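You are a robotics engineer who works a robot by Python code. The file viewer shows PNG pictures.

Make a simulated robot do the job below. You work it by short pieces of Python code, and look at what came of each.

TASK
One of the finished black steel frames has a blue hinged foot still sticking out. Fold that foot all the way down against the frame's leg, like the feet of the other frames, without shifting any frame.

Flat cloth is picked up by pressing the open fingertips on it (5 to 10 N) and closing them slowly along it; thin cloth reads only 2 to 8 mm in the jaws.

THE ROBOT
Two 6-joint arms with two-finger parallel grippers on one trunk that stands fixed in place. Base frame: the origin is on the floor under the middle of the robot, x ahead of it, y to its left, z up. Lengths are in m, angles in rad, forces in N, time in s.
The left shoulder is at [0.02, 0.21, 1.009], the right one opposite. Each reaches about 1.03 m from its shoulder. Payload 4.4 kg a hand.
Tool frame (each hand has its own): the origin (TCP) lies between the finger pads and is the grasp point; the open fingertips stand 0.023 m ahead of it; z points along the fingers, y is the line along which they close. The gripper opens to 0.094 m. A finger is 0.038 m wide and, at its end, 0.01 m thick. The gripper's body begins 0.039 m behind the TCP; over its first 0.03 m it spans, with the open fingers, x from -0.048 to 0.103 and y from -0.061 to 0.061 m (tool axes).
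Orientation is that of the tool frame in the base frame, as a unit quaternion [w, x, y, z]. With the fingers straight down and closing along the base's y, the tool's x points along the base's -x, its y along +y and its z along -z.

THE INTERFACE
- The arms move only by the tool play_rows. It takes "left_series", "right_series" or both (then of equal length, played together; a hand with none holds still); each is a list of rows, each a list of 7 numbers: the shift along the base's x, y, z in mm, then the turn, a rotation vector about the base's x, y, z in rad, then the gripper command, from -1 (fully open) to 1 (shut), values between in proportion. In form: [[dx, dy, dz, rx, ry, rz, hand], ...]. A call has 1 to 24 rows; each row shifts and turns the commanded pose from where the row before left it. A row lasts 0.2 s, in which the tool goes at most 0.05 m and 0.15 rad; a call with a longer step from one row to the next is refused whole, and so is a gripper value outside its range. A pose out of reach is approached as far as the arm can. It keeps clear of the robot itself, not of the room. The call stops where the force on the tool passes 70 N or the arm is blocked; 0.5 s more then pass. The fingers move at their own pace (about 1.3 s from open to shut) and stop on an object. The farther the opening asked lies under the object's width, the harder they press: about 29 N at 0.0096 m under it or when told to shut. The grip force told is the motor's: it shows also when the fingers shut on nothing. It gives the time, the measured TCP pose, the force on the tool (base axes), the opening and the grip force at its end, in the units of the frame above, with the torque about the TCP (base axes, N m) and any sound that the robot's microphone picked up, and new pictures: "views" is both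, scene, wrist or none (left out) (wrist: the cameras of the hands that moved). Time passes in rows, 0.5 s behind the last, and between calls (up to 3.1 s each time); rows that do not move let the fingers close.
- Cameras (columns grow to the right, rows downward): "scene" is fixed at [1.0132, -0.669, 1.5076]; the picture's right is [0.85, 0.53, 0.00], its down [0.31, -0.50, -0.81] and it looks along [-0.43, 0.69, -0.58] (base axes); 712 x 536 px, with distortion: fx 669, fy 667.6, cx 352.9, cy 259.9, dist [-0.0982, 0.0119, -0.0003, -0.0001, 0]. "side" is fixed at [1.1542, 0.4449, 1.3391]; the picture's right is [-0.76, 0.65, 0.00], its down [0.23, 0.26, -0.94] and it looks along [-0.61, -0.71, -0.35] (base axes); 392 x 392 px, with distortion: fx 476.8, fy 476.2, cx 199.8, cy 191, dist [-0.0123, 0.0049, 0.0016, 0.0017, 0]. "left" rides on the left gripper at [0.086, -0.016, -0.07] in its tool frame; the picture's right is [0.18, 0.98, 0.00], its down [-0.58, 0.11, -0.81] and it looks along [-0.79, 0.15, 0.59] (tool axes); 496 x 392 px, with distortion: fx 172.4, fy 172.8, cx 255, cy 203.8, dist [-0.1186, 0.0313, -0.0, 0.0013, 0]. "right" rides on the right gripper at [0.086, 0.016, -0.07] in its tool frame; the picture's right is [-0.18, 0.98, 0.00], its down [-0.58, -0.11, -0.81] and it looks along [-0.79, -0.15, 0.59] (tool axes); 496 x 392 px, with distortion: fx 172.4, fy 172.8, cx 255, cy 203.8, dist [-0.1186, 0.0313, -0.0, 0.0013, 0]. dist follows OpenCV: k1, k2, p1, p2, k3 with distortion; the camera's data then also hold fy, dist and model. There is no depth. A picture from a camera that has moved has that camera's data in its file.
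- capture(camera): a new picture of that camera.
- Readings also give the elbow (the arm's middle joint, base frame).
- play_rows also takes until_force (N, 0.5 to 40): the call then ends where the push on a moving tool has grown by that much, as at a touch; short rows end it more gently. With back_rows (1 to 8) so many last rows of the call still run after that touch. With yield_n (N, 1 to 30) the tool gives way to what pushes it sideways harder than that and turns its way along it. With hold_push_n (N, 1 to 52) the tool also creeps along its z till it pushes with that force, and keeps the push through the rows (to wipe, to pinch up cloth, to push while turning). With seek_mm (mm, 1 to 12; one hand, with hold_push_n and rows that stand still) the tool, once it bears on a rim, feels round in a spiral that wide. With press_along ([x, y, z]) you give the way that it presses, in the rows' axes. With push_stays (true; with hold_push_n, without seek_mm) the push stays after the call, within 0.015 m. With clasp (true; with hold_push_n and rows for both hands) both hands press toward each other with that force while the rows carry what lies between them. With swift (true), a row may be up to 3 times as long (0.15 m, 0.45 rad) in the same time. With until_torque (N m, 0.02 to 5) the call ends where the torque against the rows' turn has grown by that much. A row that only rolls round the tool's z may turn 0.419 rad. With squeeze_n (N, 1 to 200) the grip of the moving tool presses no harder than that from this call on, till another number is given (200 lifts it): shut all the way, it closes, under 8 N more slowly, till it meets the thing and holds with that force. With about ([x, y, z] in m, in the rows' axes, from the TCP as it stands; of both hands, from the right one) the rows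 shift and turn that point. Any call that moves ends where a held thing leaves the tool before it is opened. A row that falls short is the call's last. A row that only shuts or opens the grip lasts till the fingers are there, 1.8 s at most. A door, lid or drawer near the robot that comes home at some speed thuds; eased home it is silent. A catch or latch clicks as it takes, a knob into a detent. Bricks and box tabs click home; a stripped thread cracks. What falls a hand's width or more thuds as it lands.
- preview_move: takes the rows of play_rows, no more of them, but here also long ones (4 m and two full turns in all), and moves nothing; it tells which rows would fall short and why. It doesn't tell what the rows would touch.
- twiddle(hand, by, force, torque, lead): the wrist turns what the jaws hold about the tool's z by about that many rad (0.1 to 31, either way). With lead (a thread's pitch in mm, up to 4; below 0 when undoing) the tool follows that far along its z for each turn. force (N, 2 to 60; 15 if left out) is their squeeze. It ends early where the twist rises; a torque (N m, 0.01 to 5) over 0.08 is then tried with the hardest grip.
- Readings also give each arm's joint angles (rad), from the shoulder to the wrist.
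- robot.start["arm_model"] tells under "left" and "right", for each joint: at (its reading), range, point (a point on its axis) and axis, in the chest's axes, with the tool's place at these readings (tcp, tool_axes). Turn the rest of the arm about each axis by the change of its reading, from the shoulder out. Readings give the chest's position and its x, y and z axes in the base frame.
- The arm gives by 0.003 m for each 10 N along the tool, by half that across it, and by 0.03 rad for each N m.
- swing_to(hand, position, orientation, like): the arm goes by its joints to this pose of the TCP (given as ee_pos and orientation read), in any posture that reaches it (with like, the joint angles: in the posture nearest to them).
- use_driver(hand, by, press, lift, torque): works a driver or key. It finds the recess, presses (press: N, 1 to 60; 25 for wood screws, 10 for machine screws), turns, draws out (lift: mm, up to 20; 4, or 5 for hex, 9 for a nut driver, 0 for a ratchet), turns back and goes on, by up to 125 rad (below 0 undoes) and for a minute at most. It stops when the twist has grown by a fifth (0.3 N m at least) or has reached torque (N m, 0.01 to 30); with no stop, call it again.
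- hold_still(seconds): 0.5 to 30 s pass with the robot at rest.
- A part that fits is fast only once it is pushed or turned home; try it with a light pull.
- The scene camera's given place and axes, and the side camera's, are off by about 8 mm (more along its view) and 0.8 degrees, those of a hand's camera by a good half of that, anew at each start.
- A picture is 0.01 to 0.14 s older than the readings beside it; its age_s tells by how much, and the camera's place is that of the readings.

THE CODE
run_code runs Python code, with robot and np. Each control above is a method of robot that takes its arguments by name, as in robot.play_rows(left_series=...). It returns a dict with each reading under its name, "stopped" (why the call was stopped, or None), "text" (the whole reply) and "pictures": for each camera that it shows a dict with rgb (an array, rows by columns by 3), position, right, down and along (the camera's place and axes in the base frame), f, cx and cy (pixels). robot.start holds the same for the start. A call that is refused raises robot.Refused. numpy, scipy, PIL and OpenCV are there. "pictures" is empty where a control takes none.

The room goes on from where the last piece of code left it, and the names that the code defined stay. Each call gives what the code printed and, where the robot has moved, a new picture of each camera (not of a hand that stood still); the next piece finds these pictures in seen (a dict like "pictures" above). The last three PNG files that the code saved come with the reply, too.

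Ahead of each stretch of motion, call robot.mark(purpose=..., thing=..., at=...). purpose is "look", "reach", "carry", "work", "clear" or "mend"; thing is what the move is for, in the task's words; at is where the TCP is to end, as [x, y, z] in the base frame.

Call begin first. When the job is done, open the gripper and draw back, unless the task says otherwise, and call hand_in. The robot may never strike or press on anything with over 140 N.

Request:
begin()

```text
The code runs in /workdir/runs/start0.
time: 0.0
left_ee_pos: [0.5833, 0.1106, 1.13]
left_orientation: [0.001, 0.091, 0.996, 0.001]
left_force: [0.3, 0.5, 0.2]
left_ft_torque: [0.0, 0.0, -0.02]
left_grip_width: 0.0939
left_grip_force: 0.0
left_joint angles: [-0.445, 0.471, 0.0, 1.693, -0.346, 1.155, 0.433]
left_elbow: [0.2446, 0.2456, 1.4208]
right_ee_pos: [0.6335, -0.3887, 1.1459]
right_orientation: [0.0, 0.09, 0.996, -0.001]
right_force: [-0.6, 1.0, 0.2]
right_ft_torque: [0.0, -0.02, 0.01]
right_grip_width: 0.0942
right_grip_force: 0.1
right_joint angles: [-0.01, 0.449, 0.0, 1.424, -0.365, 1.292, 0.297]
right_elbow: [0.261, -0.3476, 1.3883]
chest position: [0.0008, 0.0014, 1.0086]
chest axes: [[1.0, 0.0, 0.0], [0.0, 1.0, 0.0], [0.0, 0.0, 1.0]]
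at 0 s; pictures: scene, right, left, side
```

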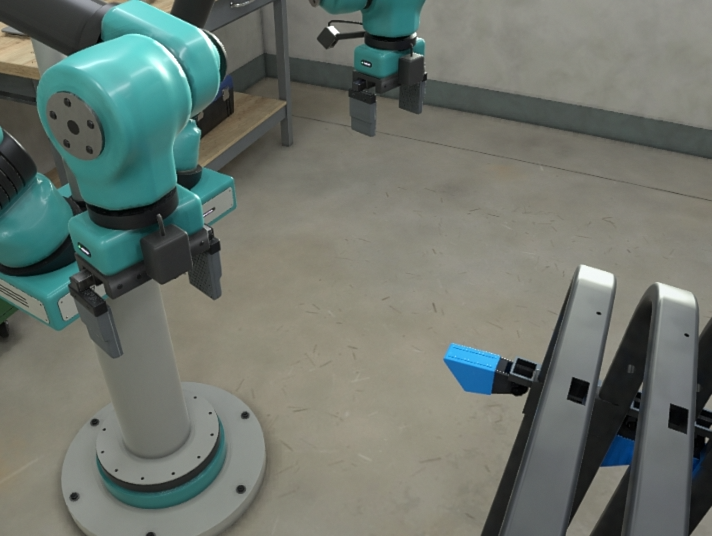

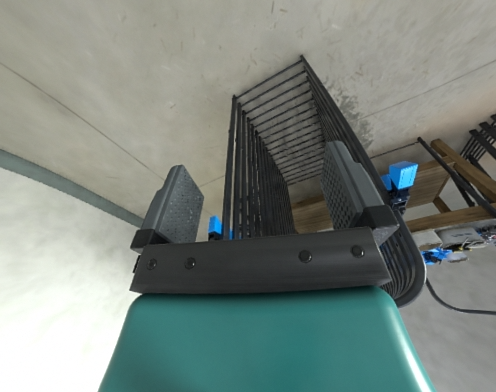

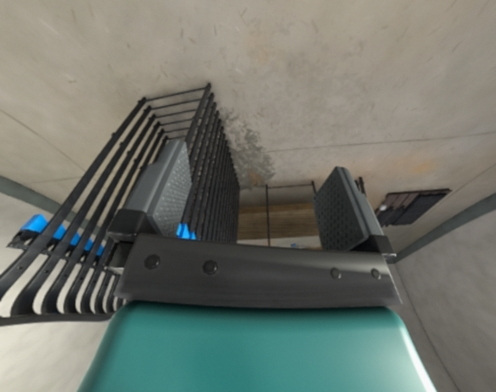

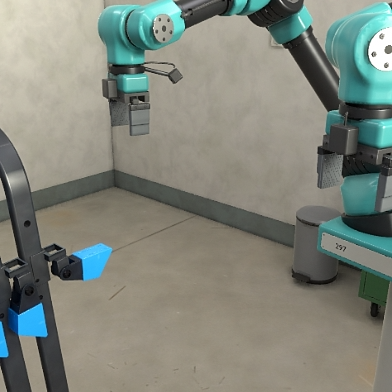

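```python
from PIL import Image
import cv2, os, json
print(robot.start.keys())
for k,v in robot.start['pictures'].items():
    print(k,{a:(b if a!='rgb' else b.shape) for a,b in v.items()})
print(robot.start['arm_model'])
P=robot.start['pictures']
def crop(p,box,s,name):
    im=Image.fromarray(p['rgb']).crop(box)
    im=im.resize((im.width*s,im.height*s),Image.BICUBIC)
    im.save(name)
crop(P['scene'],(420,250,712,536),4,'a.png')
crop(P['side'],(0,200,150,392),6,'b.png')
crop(P['right'],(330,120,496,320),5,'c.png')
```

```text
dict_keys(['stopped', 'text', 'time', 'left_ee_pos', 'left_orientation', 'left_force', 'left_ft_torque', 'left_grip_width', 'left_grip_force', 'left_joint angles', 'left_elbow', 'right_ee_pos', 'right_orientation', 'right_force', 'right_ft_torque', 'right_grip_width', 'right_grip_force', 'right_joint angles', 'right_elbow', 'chest position', 'chest axes', 'pictures', 'arm_model'])
scene {'position': array([ 1.0132, -0.669 ,  1.5076]), 'right': array([0.8499, 0.5269, 0.    ]), 'down': array([ 0.307 , -0.4952, -0.8128]), 'along': array([-0.4283,  0.6908, -0.5826]), 'f': 669.0, 'cx': 352.9, 'cy': 259.9, 'fy': 667.6, 'dist': array([-0.0982,  0.0119, -0.0003, -0.0001,  0.    ]), 'model': 'radial', 'age_s': 0.027, 'rgb': (536, 712, 3)}
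right {'position': array([ 0.5529, -0.3573,  1.2151]), 'right': array([0.3577, 0.9339, 0.0011]), 'down': array([ 0.5517, -0.2122,  0.8066]), 'along': array([ 0.7535, -0.2879, -0.5911]), 'f': 172.4, 'cx': 255.0, 'cy': 203.8, 'fy': 172.8, 'dist': array([-0.1186,  0.0313, -0.    ,  0.0013,  0.    ]), 'model': 'radial', 'age_s': 0.036, 'rgb': (392, 496, 3)}
left {'position': array([0.4955, 0.1109, 1.199 ]), 'right': array([-0.0047,  1.    , -0.0011]), 'down': array([0.5903, 0.0037, 0.8073]), 'along': array([ 0.8073,  0.0031, -0.5903]), 'f': 172.4, 'cx': 255.0, 'cy': 203.8, 'fy': 172.8, 'dist': array([-0.1186,  0.0313, -0.    ,  0.0013,  0.    ]), 'model': 'radial', 'age_s': 0.038, 'rgb': (392, 496, 3)}
side {'position': array([1.1542, 0.4449, 1.3391]), 'right': array([-0.7578,  0.6525,  0.    ]), 'down': array([ 0.2271,  0.2637, -0.9375]), 'along': array([-0.6117, -0.7104, -0.348 ]), 'f': 476.8, 'cx': 199.8, 'cy': 191.0, 'fy': 476.2, 'dist': array([-0.0123,  0.0049,  0.0016,  0.0017,  0.    ]), 'model': 'radial', 'age_s': 0.024, 'rgb': (392, 392, 3)}
{'left': {'at': [-0.44541, 0.47054, 0.0, 1.69245, -0.34505, 1.15611, 0.43267], 'range': [[-2.25147, 2.25147], [-1.46608, 2.05949], [0.0, 0.0], [0.03491, 2.56563], [-2.86234, 2.86234], [-2.00713, 2.00713], [-3.00197, 3.00197]], 'point': [[0.02, 0.1484, -0.1677], [0.02, 0.2096, 0.0], [0.0774, 0.2268, 0.1268], [0.2443, 0.2456, 0.4108], [0.3537, 0.1855, 0.3985], [0.583, 0.1104, 0.2973], [0.5831, 0.1104, 0.2273]], 'axis': [[0.0, 0.3429, 0.9394], [0.4308, 0.8477, -0.3095], [0.0, 0.0, 0.0], [0.4308, 0.8477, -0.3095], [-0.7487, 0.5272, 0.4019], [0.5758, 0.8176, 0.0003], [-0.0011, 0.0005, 1.0]], 'slides': [False, False, False, False, False, False, False], 'tcp': [0.5832, 0.1104, 0.1203], 'tool_axes': [[-0.9837, 0.1799, -0.0012], [0.1799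, 0.9837, -0.0003], [0.0011, -0.0005, -1.0]]}, 'right': {'at': [-0.01012, 0.44838, 0.0, 1.42454, -0.36477, 1.29102, 0.29618], 'range': [[-2.25147, 2.25147], [-1.46608, 2.05949], [0.0, 0.0], [0.03491, 2.56563], [-2.86234, 2.86234], [-2.00713, 2.00713], [-3.00197, 3.00197]], 'point': [[0.02, -0.1484, -0.1677], [0.02, -0.2096, 0.0], [0.0808, -0.2524, 0.119], [0.2596, -0.3457, 0.38], [0.385, -0.3459, 0.3841], [0.6336, -0.3881, 0.3145], [0.6336, -0.3881, 0.2445]], 'axis': [[0.0, 0.3429, -0.9394], [-0.0101, 0.9393, 0.3429], [0.0, 0.0, 0.0], [-0.0101, 0.9393, 0.3429], [0.9547, 0.1111, -0.2762], [-0.1156, 0.9933, 0.0], [0.0, 0.0001, -1.0]], 'slides': [False, False, False, False, False, False, False], 'tcp': [0.6336, -0.3881, 0.1375], 'tool_axes': [[-0.9838, 0.1793, 0.0], [0.1793, 0.9838, 0.0001], [0.0, 0.0001, -1.0]]}}
at 0 s; pictures: a.png, b.png, c.png
```

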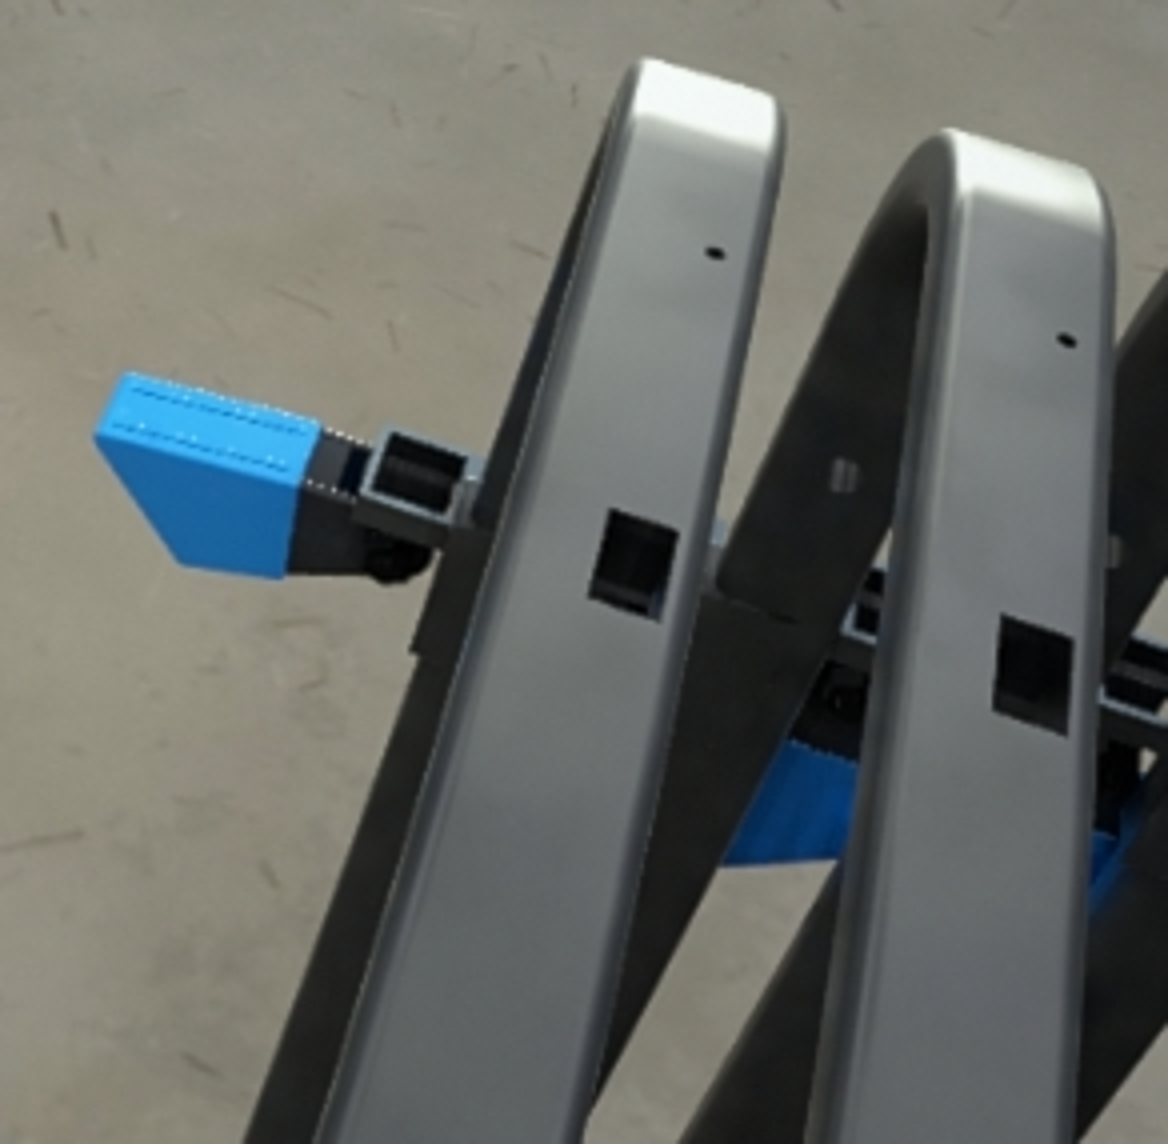

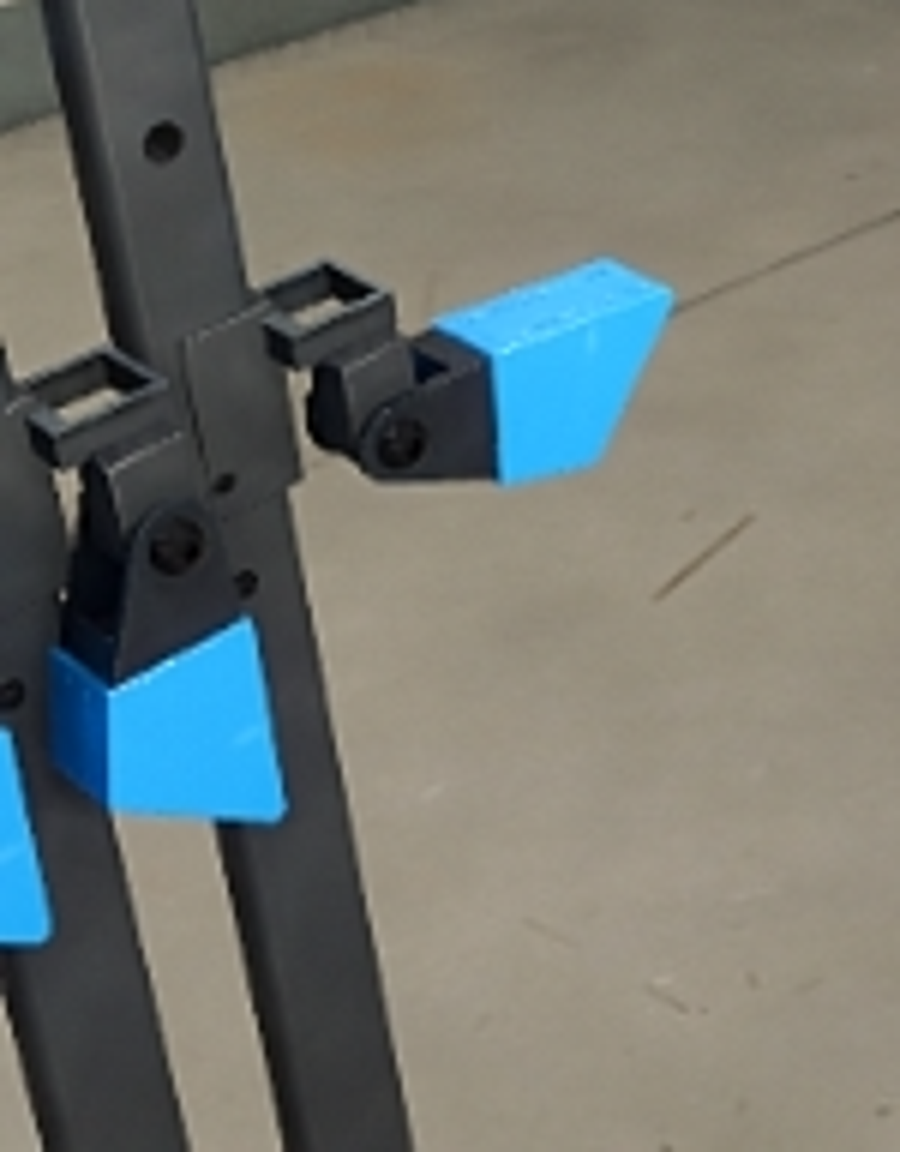

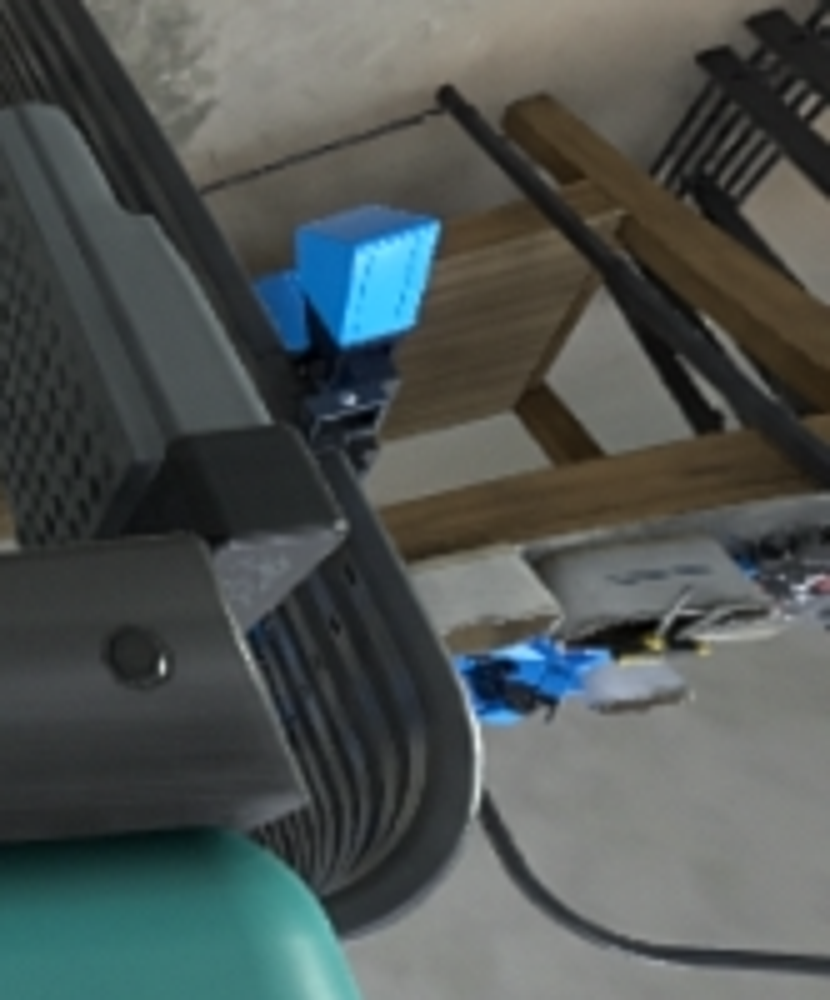

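```python
def Kd(p):
    return np.array([[p['f'],0,p['cx']],[0,p.get('fy',p['f']),p['cy']],[0,0,1]]), np.array(p['dist'],float)
def ray(p,uv):
    K,d=Kd(p)
    n=cv2.undistortPointsIter(np.array([[uv]],float),K,d,None,None,(cv2.TERM_CRITERIA_COUNT|cv2.TERM_CRITERIA_EPS,100,1e-9))[0,0]
    v=n[0]*np.array(p['right'])+n[1]*np.array(p['down'])+np.array(p['along'])
    return np.array(p['position']),v/np.linalg.norm(v)
def proj(p,X):
    K,d=Kd(p)
    X=np.atleast_2d(X)-p['position']
    R=np.array([p['right'],p['down'],p['along']])
    return cv2.projectPoints((X@R.T).astype(float),np.zeros(3),np.zeros(3),K,d)[0][:,0]
def tri(obs):
    A=np.zeros((3,3));b=np.zeros(3);rs=[]
    for p,uv in obs:
        o,v=ray(p,uv);M=np.eye(3)-np.outer(v,v);A+=M;b+=M@o;rs.append((o,M))
    X=np.linalg.solve(A,b)
    return X,[round(float(np.linalg.norm(M@(X-o))*1000),1) for o,M in rs]
sc=lambda x,y:(P['scene'],(420+(x+.5)/4-.5,250+(y+.5)/4-.5))
sd=lambda x,y:(P['side'],((x+.5)/6-.5,200+(y+.5)/6-.5))
rt=lambda x,y:(P['right'],(330+(x+.5)/5-.5,120+(y+.5)/5-.5))
pts={'tip+':[sc(128,373),sd(675,293),rt(440,220)],
'tip-':[sc(95,436),sd(610,258),rt(353,247)],
'root+':[sc(320,422),sd(492,358),rt(415,328)],
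'root-':[sc(303,484),sd(436,322),rt(340,347)],
'btip+':[sd(598,468),rt(370,205)],
'btip-':[sc(178,563),rt(297,228)],
'ring front+':[sc(388,428),sd(392,292)],
'ring front-':[sc(360,490),sd(328,260)],
'ring back+':[sc(477,455),sd(293,340)],
}
np.set_printoptions(precision=4,suppress=True)
for k,o in pts.items():
    print(k,*tri(o), tri(o[:2]))
crop(P['left'],(0,180,220,340),5,'a.png')
crop(P['right'],(180,40,440,320),4,'b.png')
crop(P['side'],(0,110,150,392),4,'c.png')
```

```text
tip+ [ 0.8214 -0.1511  0.9983] [6.7, 3.2, 5.1] (array([ 0.8212, -0.1465,  0.9994]), [4.0, 4.0])
tip- [ 0.8245 -0.1792  0.9989] [6.6, 3.3, 5.1] (array([ 0.8243, -0.1743,  0.9999]), [3.9, 3.9])
root+ [ 0.8766 -0.1448  1.0024] [6.6, 4.2, 4.6] (array([ 0.8758, -0.1402,  1.0024]), [4.5, 4.5])
root- [ 0.8801 -0.1704  1.0025] [6.5, 3.4, 5.8] (array([ 0.8797, -0.1645,  1.0031]), [3.2, 3.2])
btip+ [ 0.8515 -0.1496  0.9555] [2.1, 2.1] (array([ 0.8515, -0.1496,  0.9555]), [2.1, 2.1])
btip- [ 0.8492 -0.1791  0.9664] [5.1, 5.1] (array([ 0.8492, -0.1791,  0.9664]), [5.1, 5.1])
ring front+ [ 0.8958 -0.1521  1.0216] [3.0, 3.0] (array([ 0.8958, -0.1521,  1.0216]), [3.0, 3.0])
ring front- [ 0.8991 -0.1783  1.022 ] [4.2, 4.2] (array([ 0.8991, -0.1783,  1.022 ]), [4.2, 4.2])
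ring back+ [ 0.9209 -0.1486  1.0198] [5.0, 5.0] (array([ 0.9209, -0.1486,  1.0198]), [5.0, 5.0])
at 0 s; pictures: a.png, b.png, c.png
```

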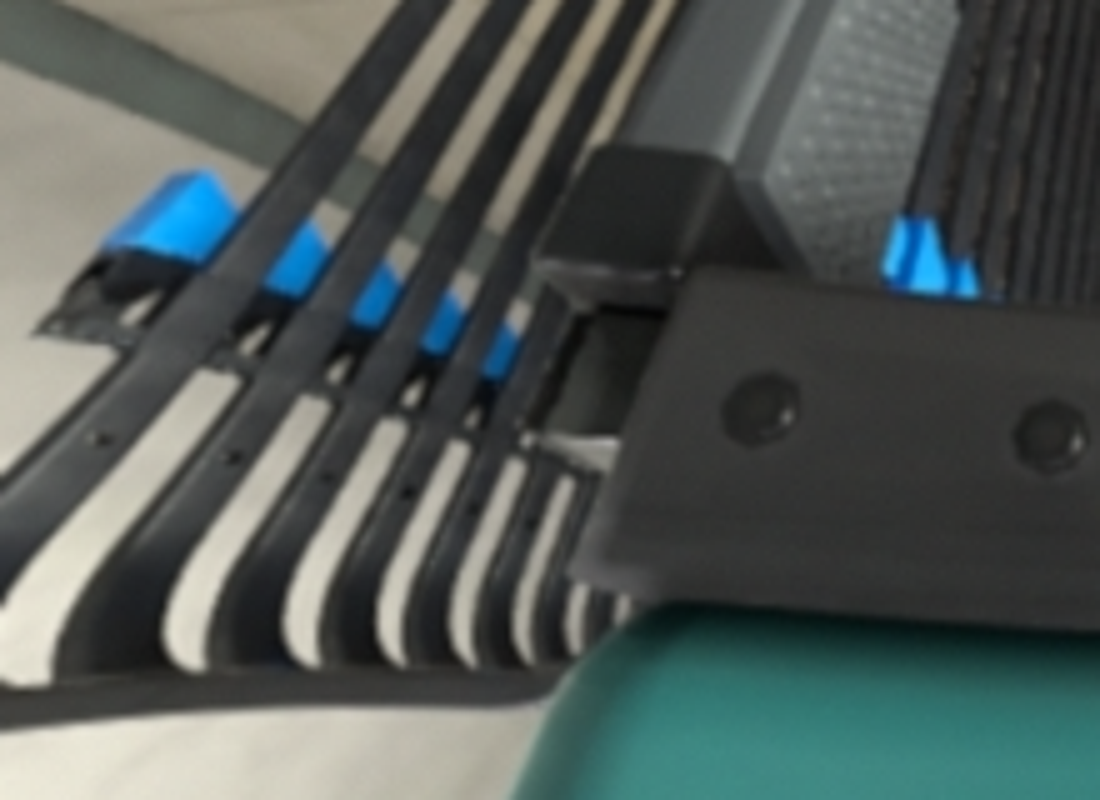

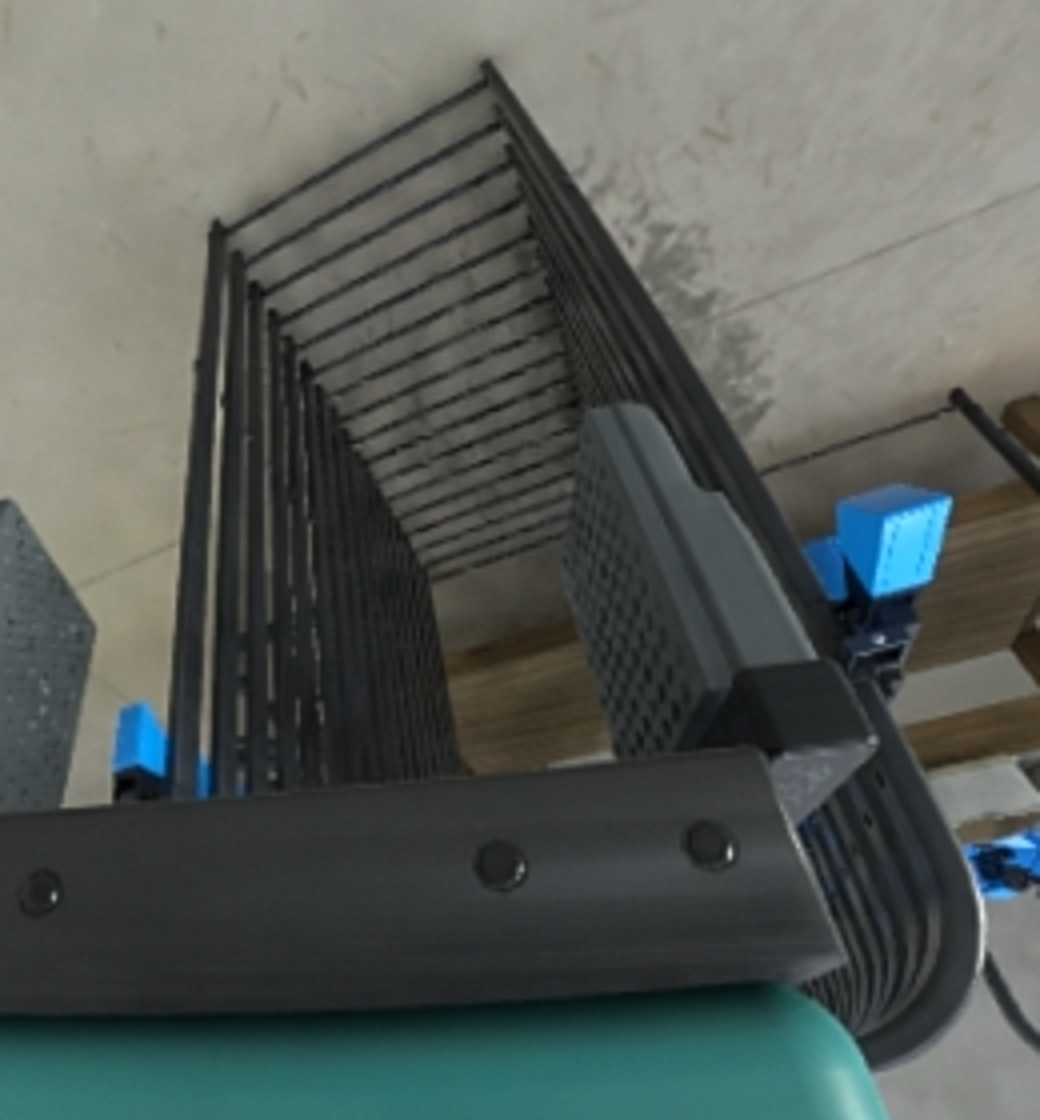

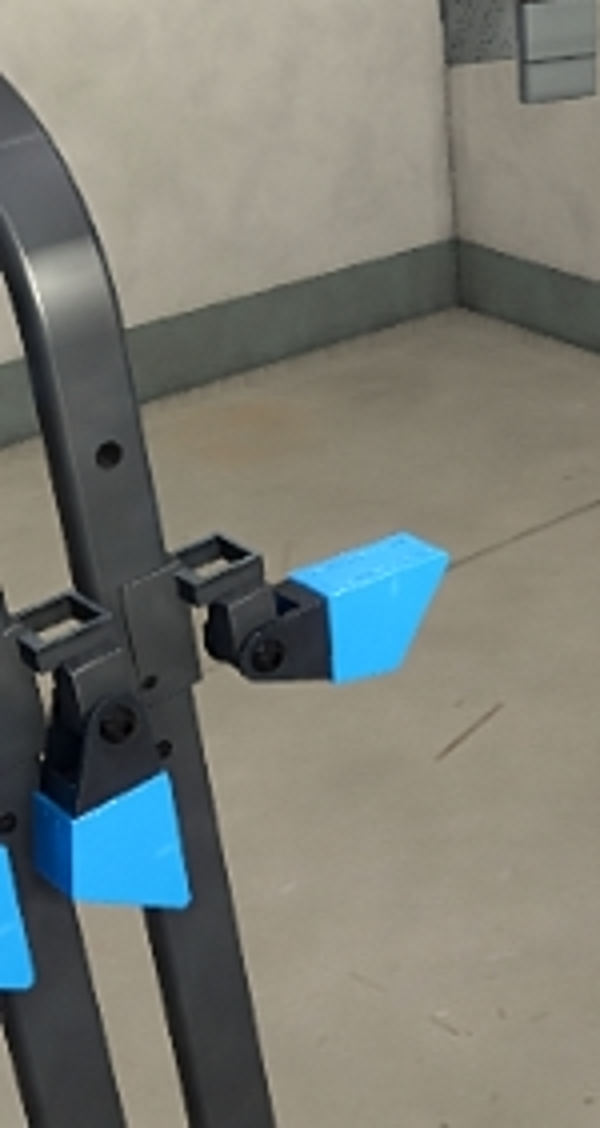

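```python
from scipy.spatial.transform import Rotation as Rot
from scipy.optimize import least_squares
def onplane(ob,p0,n):
    o,v=ray(*ob); return o+v*((p0-o)@n)/(v@n)
# frame yaw from floor feet of the frames in the right camera
r2=lambda x,y:(P['right'],(180+(x+.5)/4-.5,40+(y+.5)/4-.5))
Z=np.array([0,0,1.])
fl=[onplane(r2(*q),np.zeros(3),Z) for q in [(486,62),(216,222),(497,105),(237,254),(428,585)]]
print(np.array(fl)); d=fl[0]-fl[1]; print('yaw',np.degrees(np.arctan2(-d[0],d[1])))
d=fl[4]-fl[1]; print('yaw stack',np.degrees(np.arctan2(d[1],d[0])))
yaw=np.radians(7)
U=np.array([np.cos(yaw),np.sin(yaw),0]);W=np.array([-np.sin(yaw),np.cos(yaw),0])
p0=tri(pts['tip+'][:2])[0]
for k,q in {'tip':(675,293),'root':(492,358),'broot':(502,485),'btip':(598,468),'hinge':(400,440),
   'h2':(175,545),'root2':(248,617),'broot2':(108,690),'tip2':(287,822),'btip2':(108,805),'broot3':(8,727),'tip3':(52,940)}.items():
    X=onplane(sd(*q),p0,W); print(k,X,round(X@U,4))
for k,q in {'legA':(187,0),'legB':(412,1150),'sl':(300,480)}.items():
    X=onplane(sd(*q),p0-0.032*W,W); print(k,X,round(X@U,4))
p1=tri(pts['tip-'][:2])[0]
for k,q in {'tip':(95,436),'root':(303,484),'broot':(283,578),'btip':(178,563),'hinge':(395,558)}.items():
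    X=onplane(sc(*q),p1,W); print('scene',k,X,round(X@U,4))
# pictures of the fingers, with projected tips
def toolR(q): return Rot.from_quat([q[1],q[2],q[3],q[0]]).as_matrix()
def overlay(p,box,s,name,X,lines=[]):
    im=np.array(Image.fromarray(p['rgb']).crop(box).resize(((box[2]-box[0])*s,(box[3]-box[1])*s),Image.BICUBIC))
    f=lambda Y:((proj(p,np.array(Y))-box[:2]+.5)*s-.5)
    if len(X):
        for u in f(X): cv2.circle(im,tuple(int(round(a)) for a in u),3,(255,0,0),-1)
    for L in lines:
        cv2.polylines(im,[np.round(f(L)).astype(np.int32)],False,(255,255,0),1)
    Image.fromarray(im).save(name)
S=robot.start
tips=[]
for h in('left','right'):
    R=toolR(S[h+'_orientation']);p=np.array(S[h+'_ee_pos'])
    for a in(-.019,.019):
        for b in(-.057,-.047,.047,.057):
            tips.append(p+R@[a,b,.023])
overlay(P['scene'],(50,40,450,380),3,'a.png',tips)
overlay(P['side'],(80,60,392,220),4,'b.png',tips)
overlay(P['right'],(100,100,420,300),4,'c.png',tips[8:])
```

```text
[[ 0.8582 -0.1922  0.    ]
 [ 0.9231 -0.6491  0.    ]
 [ 0.9169 -0.1863  0.    ]
 [ 0.9838 -0.6389  0.    ]
 [ 1.9245 -0.526   0.    ]]
yaw 8.07901146731393
yaw stack 7.0104294511824525
tip [ 0.8252 -0.146   0.998 ] 0.8013
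root [ 0.8807 -0.1392  1.0015] 0.8571
broot [ 0.8814 -0.1391  0.9661] 0.8578
btip [ 0.853  -0.1426  0.9585] 0.8293
hinge [ 0.9078 -0.1358  0.9903] 0.8845
h2 [ 0.9664 -0.1287  0.9886] 0.9435
root2 [ 0.9516 -0.1305  0.9623] 0.9286
broot2 [ 0.9865 -0.1262  0.9604] 0.9638
tip2 [ 0.9489 -0.1308  0.9033] 0.9259
btip2 [ 0.9906 -0.1257  0.9317] 0.9679
broot3 [ 1.0095 -0.1234  0.9627] 0.9869
tip3 [ 1.008  -0.1235  0.9047] 0.9854
legA [ 0.9344 -0.1648  1.1019] 0.9073
legB [ 0.9139 -0.1673  0.7561] 0.8867
sl [ 0.9216 -0.1664  0.9709] 0.8945
scene tip [ 0.8214 -0.1747  1.0029] 0.794
scene root [ 0.8779 -0.1678  1.0082] 0.8509
scene broot [ 0.8771 -0.1679  0.9722] 0.8502
scene btip [ 0.8485 -0.1714  0.9655] 0.8212
scene hinge [ 0.9048 -0.1645  0.992 ] 0.878
at 0 s; pictures: a.png, b.png, c.png
```

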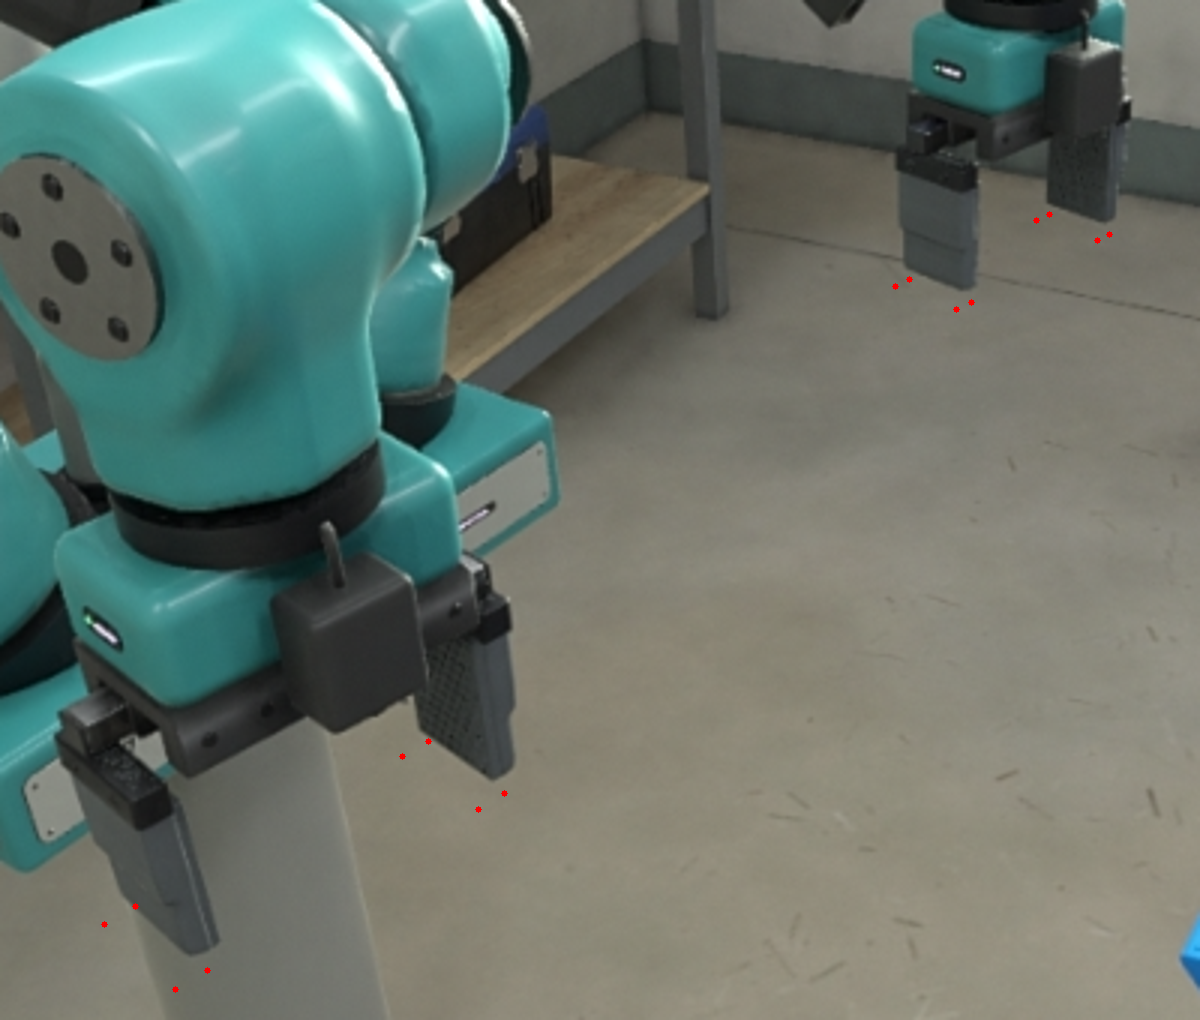

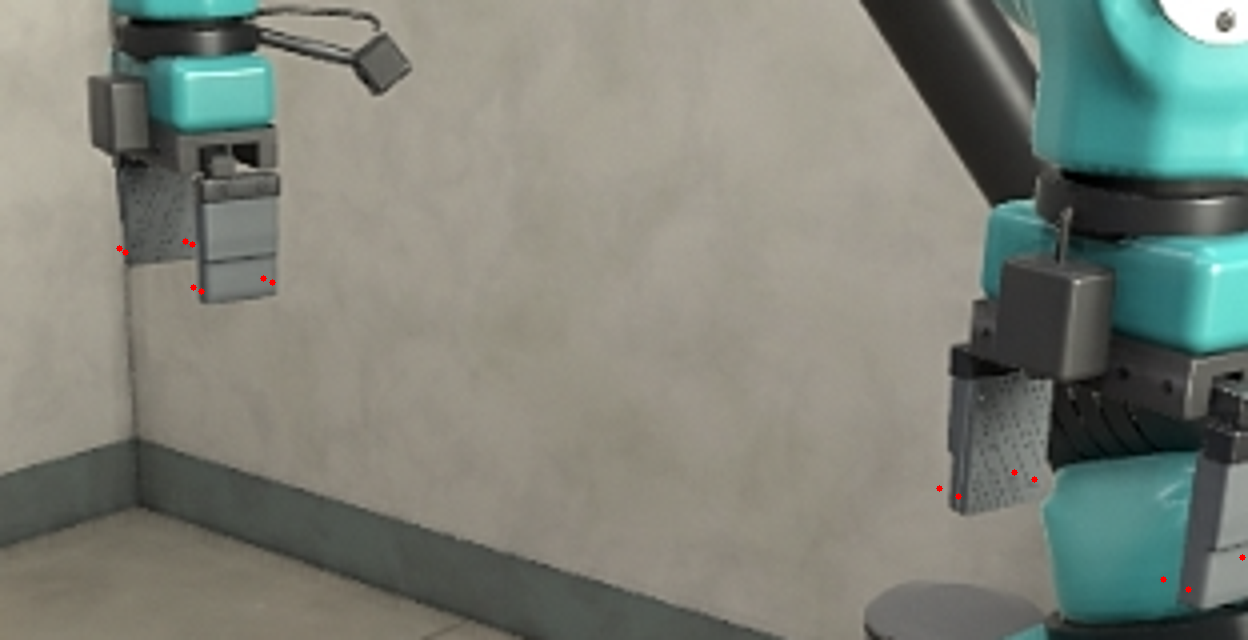

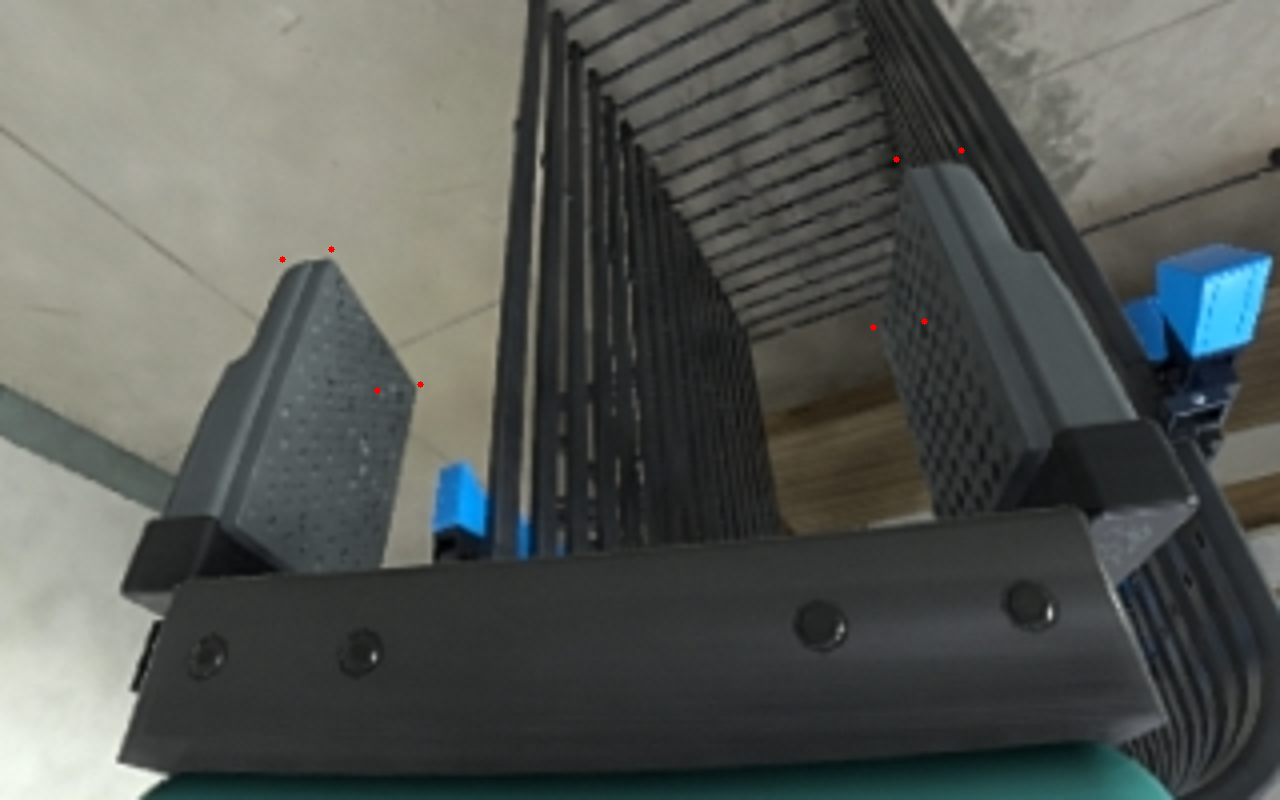

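```python
def fp(h,a,b):
    return np.array(S[h+'_ee_pos'])+toolR(S[h+'_orientation'])@[a,b,.0225]
A=lambda x,y:(50+(x+.5)/3-.5,40+(y+.5)/3-.5)
B=lambda x,y:(80+(x+.5)/4-.5,60+(y+.5)/4-.5)
C=lambda x,y:(100+(x+.5)/4-.5,100+(y+.5)/4-.5)
e=.0185
known=[('scene',fp('right',-e,-.056),A(194,956)),('scene',fp('right',-e,-.047),A(219,943)),('scene',fp('right',-e,.047),A(493,780)),('scene',fp('right',e,.047),A(418,727)),
('scene',fp('left',-e,-.056),A(965,290)),('scene',fp('left',e,-.056),A(905,266)),('scene',fp('left',-e,.047),A(1107,222)),('scene',fp('left',e,.047),A(1047,202)),
('side',fp('right',-e,.056),B(203,303)),('side',fp('right',e,.056),B(277,294)),('side',fp('right',-e,-.047),B(128,264)),('side',fp('left',-e,-.047),B(964,515)),
('right',fp('right',e,-.047),C(332,257)),('right',fp('right',-e,-.047),C(417,387)),('right',fp('right',e,.047),C(905,168))]
def adj(p,x):
    q=dict(p);R=Rot.from_rotvec(x[3:]).as_matrix()
    q['position']=p['position']+x[:3]
    for k in('right','down','along'): q[k]=R@p[k]
    return q
names=['scene','side','right']
nm=lambda p:[k for k in P if P[k] is p][0]
# foot model in its own frame
def footpts(m):
    H=m[:3];yw=m[3];th=m[4];w=m[5]
    U=np.array([np.cos(yw),np.sin(yw),0]);W=np.array([-np.sin(yw),np.cos(yw),0])
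    def F(a,b,s,th=th,off=0):  # a along foot, b above hinge, s side
        d=-U*np.cos(th)-Z*np.sin(th); n=-U*np.sin(th)+Z*np.cos(th)
        return H+a*d+b*n+s*w/2*W+off*U
    return F
fo=[('scene','tip',1,sc(126,371)),('scene','tip',-1,sc(93,436)),('scene','root',1,sc(320,422)),('scene','root',-1,sc(303,484)),('scene','broot',-1,sc(283,578)),('scene','btip',-1,sc(178,563)),
('side','tip',1,sd(677,292)),('side','tip',-1,sd(610,256)),('side','root',1,sd(492,358)),('side','root',-1,sd(436,322)),('side','broot',1,sd(502,485)),('side','btip',1,sd(598,468)),('side','h',1,sd(400,440)),
('right','tip',1,rt(441,220)),('right','tip',-1,rt(353,247)),('right','root',1,rt(415,328)),('right','root',-1,rt(340,347)),('right','btip',1,rt(370,205)),('right','btip',-1,rt(297,228))]
f2=[('h',sd(175,545)),('root',sd(248,617)),('broot',sd(108,690)),('tip',sd(287,824)),('btip',sd(108,805))]
def shape(m): return {'tip':(m[6],m[7]),'root':(m[8],m[7]),'broot':(m[8],m[9]),'btip':(m[10],m[11]),'h':(0,0)}
def res(x):
    cams={n:adj(P[n],x[6*i:6*i+6]) for i,n in enumerate(names)}
    m=x[18:];F=footpts(m);sh=shape(m);r=[]
    for i,n in enumerate(names):
        k=.6 if n=='right' else 1
        r+=list(x[6*i:6*i+3]/(.006*k))+list(x[6*i+3:6*i+6]/(.01*k))
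    for n,X,uv in known: r+=list((proj(cams[n],X)[0]-uv)/(1.0 if n!='right' else 1.5))
    for n,k,s,ob in fo: r+=list((proj(cams[n],F(*sh[k],s))[0]-ob[1])/.5)
    for k,ob in f2: r+=list((proj(cams['side'],F(*sh[k],1,m[12],m[13]))[0]-ob[1])/.5)
    r.append((m[3]-np.radians(7.3))/.015)
    return np.array(r)
x0=np.r_[np.zeros(18),.906,-.15,.99,.125,.07,.027,.083,.014,.027,-.022,.057,-.028,1.5,.059]
sol=least_squares(res,x0,x_scale=.01)
x=sol.x;m=x[18:];print(x[:18].reshape(3,6));print(m,np.degrees(m[[3,4,12]]),sol.cost)
print(np.sqrt(np.diag(np.linalg.inv(sol.jac.T@sol.jac)))[18:])
CA={n:adj(P[n],x[6*i:6*i+6]) for i,n in enumerate(names)};camx=x[:18].reshape(3,6).copy()
F=footpts(m);sh=shape(m)
print('tip now',F(*sh['tip'],0),'folded',F(*sh['tip'],0,m[12]))
# arm model
AM=S['arm_model']['right'];ch=np.array(S['chest position'])
def fk(q):
    T=np.eye(4);Ts=[]
    for i in range(7):
        a=np.array(AM['axis'][i]);p=np.array(AM['point'][i])
        if np.linalg.norm(a)>0:
            R=Rot.from_rotvec(a/np.linalg.norm(a)*(q[i]-AM['at'][i])).as_matrix()
            M=np.eye(4);M[:3,:3]=R;M[:3,3]=p-R@p;T=T@M
        Ts.append(T[:3,:3]@p+T[:3,3]+ch)
    return T[:3,:3]@AM['tcp']+T[:3,3]+ch,T[:3,:3]@np.array(AM['tool_axes']).T,Ts
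def ik(p,R,q0):
    def r(q):
        a,b,_=fk(q);return np.r_[a-p,.2*Rot.from_matrix(b@R.T).as_rotvec(),1e-4*(q-q0)]
    return least_squares(r,q0).x
def ori(pitch,yw):
    return Rot.from_euler('z',yw).as_matrix()@Rot.from_euler('y',-pitch).as_matrix()@np.diag([-1,1,-1.])
for pt in (0,15,25,35,45,60,75,90):
    R=ori(np.radians(pt),m[3]);q=np.array(AM['at'])
    out=[]
    for th in (m[4],.8,m[12]):
        p=F(.07,.014,0,th)-R[:,2]*.023
        q=ik(p,R,q);out.append(np.round(q,2))
    print(pt,*out)
```

```text
[[-0.0009 -0.0059 -0.0009 -0.0036 -0.006   0.0021]
 [-0.0048 -0.0032 -0.0001 -0.0038  0.0056  0.0043]
 [-0.0005 -0.0011 -0.0005  0.0048 -0.0003  0.0059]]
[ 0.9039 -0.1581  0.9905  0.1382  0.0493  0.0269  0.0841  0.0138  0.0279
 -0.0214  0.0575 -0.0268  1.5362  0.0594] [ 7.9202  2.8235 88.0178] 30.532725636596187
[0.0013 0.0015 0.0015 0.0064 0.0086 0.0005 0.0007 0.0007 0.0006 0.0007
 0.0007 0.0008 0.0128 0.0009]
tip now [ 0.82   -0.1697  1.0001] folded [ 0.8874 -0.1604  0.9069]
0 [-0.21  1.13  0.    0.59 -0.34  1.49  0.11] [-0.19  1.2   0.    0.57 -0.35  1.44  0.11] [-0.18  1.38 -0.    0.26 -0.36  1.5   0.05]
15 [-0.21  0.92 -0.    1.06 -0.42  0.99  0.23] [-0.18  0.99  0.    1.06 -0.44  0.93  0.24] [-0.17  1.16  0.    0.76 -0.4   1.04  0.16]
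25 [-0.2   0.84 -0.    1.28 -0.54  0.7   0.35] [-0.17  0.91 -0.    1.28 -0.58  0.64  0.38] [-0.16  1.05 -0.    1.05 -0.52  0.7   0.29]
35 [-0.18  0.78  0.    1.49 -0.83  0.42  0.62] [-0.14  0.85 -0.    1.49 -0.96  0.35  0.74] [-0.14  0.98 -0.    1.29 -0.81  0.4   0.58]
45 [-0.08  0.74 -0.    1.66 -1.76  0.21  1.47] [-0.02  0.82 -0.    1.63 -2.07  0.19  1.75] [-0.03  0.93 -0.    1.48 -1.87  0.18  1.56]
60 [-0.11  0.76 -0.    1.41  1.22 -0.16 -1.53] [-0.12  0.84  0.    1.43  0.8  -0.23 -1.1 ] [-0.09  0.96  0.    1.24  1.03 -0.16 -1.35]
75 [-0.16  0.78  0.    1.66  0.21 -0.58 -0.5 ] [-0.13  0.88  0.    1.63  0.15 -0.65 -0.45] [-0.12  0.98 -0.    1.47  0.13 -0.59 -0.45]
90 [-0.13  0.85 -0.    1.73  0.   -0.96 -0.35] [-0.1   0.94 -0.    1.68 -0.03 -1.01 -0.33] [-0.09  1.05 -0.    1.52 -0.05 -0.95 -0.32]
at 0 s; pictures: none, as the robot has not moved
```

```python
H=m[:3].copy();yaw=m[3];th0=m[4];th1=m[12]
U=np.array([np.cos(yaw),np.sin(yaw),0]);W=np.array([-np.sin(yaw),np.cos(yaw),0])
CORNER=np.array([-.0185,0,.0225]); AC=.069; BT=m[7]
def pitch_of(th): return np.radians(np.interp(np.degrees(th),[3,12,88],[12,12,38]))
def pose_at(th,gap=0):
    d=-U*np.cos(th)-Z*np.sin(th); n=-U*np.sin(th)+Z*np.cos(th)
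    R=ori(pitch_of(th),yaw)
    return H+AC*d+(BT+gap)*n-R@CORNER,R
def mkrows(cur,poses,grip):
    p,R=cur;rows=[]
    for i,(q,Q) in enumerate(poses):
        g=grip[i] if hasattr(grip,'__len__') else grip
        rows.append([*map(float,(q-p)*1000),*map(float,Rot.from_matrix(Q@R.T).as_rotvec()),float(g)]);p,R=q,Q
    return rows
cur=(np.array(S['right_ee_pos']),toolR(S['right_orientation']))
pre=pose_at(th0,.025)
def bez(a,b,ctrl,n):
    out=[];rv=Rot.from_matrix(b[1]@a[1].T).as_rotvec()
    for i in range(1,n+1):
        t=i/n;s=t*t*(3-2*t)
        out.append(((1-s)**2*a[0]+2*s*(1-s)*ctrl+s*s*b[0],Rot.from_rotvec(rv*s).as_matrix()@a[1]))
    return out
ap=bez(cur,pre,pre[0]+np.array([-.04,-.05,.07]),13)
rowsA=mkrows(cur,ap,1)
print(pre[0]);print(np.round(rowsA,3))
arc=[pose_at(t) for t in np.linspace(th0,th1+.08,11)]
print(robot.preview_move(right_series=rowsA+mkrows(pre,arc,1))['text'])
q=np.array(AM['at'])
for p,R in ap[::3]+arc:
    q=ik(p,R,q);print(p,np.round(q,2))
```

```text
[ 0.8112 -0.171   1.044 ]
[[  4.611   5.617  -1.085  -0.     -0.004   0.005   1.   ]
 [ 12.545  15.283  -3.135  -0.     -0.01    0.015   1.   ]
 [ 18.295  22.3    -5.101  -0.     -0.015   0.023   1.   ]
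 [ 21.755  26.538  -7.025  -0.     -0.019   0.029   1.   ]
 [ 23.051  28.148  -8.857  -0.     -0.022   0.033   1.   ]
 [ 22.482  27.492 -10.481  -0.     -0.024   0.036   1.   ]
 [ 20.467  25.074 -11.734  -0.     -0.024   0.037   1.   ]
 [ 17.481  21.467 -12.431  -0.     -0.024   0.036   1.   ]
 [ 14.     17.244 -12.386  -0.     -0.022   0.033   1.   ]
 [ 10.441  12.907 -11.435  -0.     -0.019   0.029   1.   ]
 [  7.106   8.82   -9.463  -0.     -0.015   0.023   1.   ]
 [  4.12    5.133  -6.42   -0.     -0.01    0.015   1.   ]
 [  1.375   1.718  -2.347  -0.     -0.004   0.005   1.   ]]
every row is in reach
[ 0.6381 -0.3831  1.1448] [-0.02  0.46  0.    1.42 -0.37  1.29  0.3 ]
[ 0.6907 -0.319   1.1296] [-0.1   0.57 -0.    1.33 -0.37  1.25  0.32]
[ 0.7567 -0.2382  1.0985] [-0.18  0.73 -0.    1.18 -0.38  1.2   0.3 ]
[ 0.7986 -0.1866  1.0622] [-0.21  0.85 -0.    1.09 -0.4   1.12  0.25]
[ 0.8112 -0.171   1.044 ] [-0.22  0.89 -0.    1.07 -0.4   1.07  0.22]
[ 0.8124 -0.1708  1.019 ] [-0.21  0.91 -0.    1.1  -0.42  1.02  0.23]
[ 0.8117 -0.1709  1.008 ] [-0.2   0.91 -0.    1.12 -0.42  1.    0.24]
[ 0.8117 -0.1709  0.9959] [-0.2   0.9  -0.    1.2  -0.45  0.89  0.27]
[ 0.8135 -0.1706  0.9839] [-0.19  0.89 -0.    1.26 -0.5   0.79  0.31]
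[ 0.817  -0.1702  0.9724] [-0.18  0.89 -0.    1.31 -0.55  0.7   0.36]
[ 0.822  -0.1695  0.9617] [-0.17  0.89 -0.    1.35 -0.61  0.61  0.41]
[ 0.8285 -0.1686  0.9519] [-0.16  0.9   0.    1.38 -0.68  0.52  0.48]
[ 0.8363 -0.1675  0.9434] [-0.15  0.91 -0.    1.41 -0.79  0.44  0.57]
[ 0.8451 -0.1662  0.9362] [-0.13  0.92  0.    1.43 -0.92  0.37  0.69]
[ 0.8548 -0.1649  0.9305] [-0.11  0.93  0.    1.45 -1.1   0.3   0.85]
[ 0.8652 -0.1634  0.9273] [-0.1   0.95  0.    1.42 -1.16  0.28  0.9 ]
at 0 s; pictures: scene, side
```

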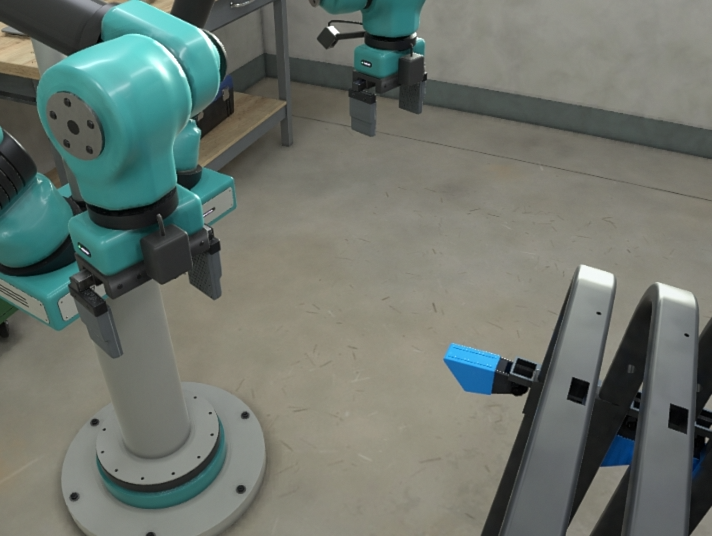

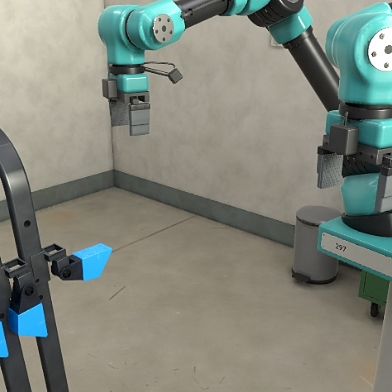

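```python
robot.mark(purpose="reach",thing="blue hinged foot",at=[float(v) for v in pre[0]])
r=robot.play_rows(right_series=rowsA,views="both");print(r['text'])
cur=pre
def cam(r,n): 
    p=r['pictures'][n] if 'pictures' in r else r[n]
    if n=='right':
        R0=np.array([P['right'][k] for k in('right','down','along')]).T;R1=np.array([p[k] for k in('right','down','along')]).T
        D=R1@R0.T
        return adj(p,np.r_[D@camx[2,:3],D@camx[2,3:]])
    return adj(p,camx[names.index(n)])
def footlines(th):
    L=[]
    for s in(1,-1): L.append([F(*sh[k],s,th) for k in('tip','root','broot','btip','tip')])
    for k in('tip','root','broot','btip'): L.append([F(*sh[k],1,th),F(*sh[k],-1,th)])
    return L
def tipsof(r):
    R=toolR(r['right_orientation']);p=np.array(r['right_ee_pos'])
    return [p+R@[a,b,.0225] for a in(-.0185,.0185) for b in(-.01,.01)]
print(r['pictures'].keys())
overlay(cam(r,'scene'),(380,230,600,450),4,'a.png',tipsof(r),footlines(th0))
overlay(cam(r,'side'),(0,180,180,360),5,'b.png',tipsof(r),footlines(th0))
overlay(cam(r,'right'),(150,80,370,300),4,'c.png',tipsof(r),footlines(th0))
```

```text
time: 2.9
left_ee_pos: [0.5833, 0.1106, 1.13]
left_orientation: [0.001, 0.091, 0.996, 0.001]
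left_force: [0.0, 0.1, -0.1]
left_ft_torque: [0.0, -0.01, 0.0]
left_grip_width: 0.0939
left_grip_force: 0.2
left_joint angles: [-0.445, 0.471, 0.0, 1.693, -0.346, 1.155, 0.433]
left_elbow: [0.2446, 0.2456, 1.4208]
right_ee_pos: [0.8106, -0.1707, 1.0439]
right_orientation: [0.105, -0.068, 0.992, 0.006]
right_force: [0.5, 0.8, 0.0]
right_ft_torque: [0.0, 0.01, 0.04]
right_grip_width: 0.0001
right_grip_force: 22.8
right_joint angles: [-0.222, 0.892, 0.0, 1.068, -0.405, 1.075, 0.225]
right_elbow: [0.3975, -0.2204, 1.2828]
right joints allow a turn about the tool's z of: [2.793, -3.142]
chest position: [0.0008, 0.0014, 1.0086]
chest axes: [[1.0, 0.0, 0.0], [0.0, 1.0, 0.0], [0.0, 0.0, 1.0]]
dict_keys(['scene', 'right'])
Traceback (most recent call last):
  File "code6", line 22, in <module>
    overlay(cam(r,'side'),(0,180,180,360),5,'b.png',tipsof(r),footlines(th0))
            ~~~^^^^^^^^^^
  File "code6", line 6, in cam
    p=r['pictures'][n] if 'pictures' in r else r[n]
      ~~~~~~~~~~~~~^^^
KeyError: 'side'
at 3 s; pictures: scene, right, side, a.png
```

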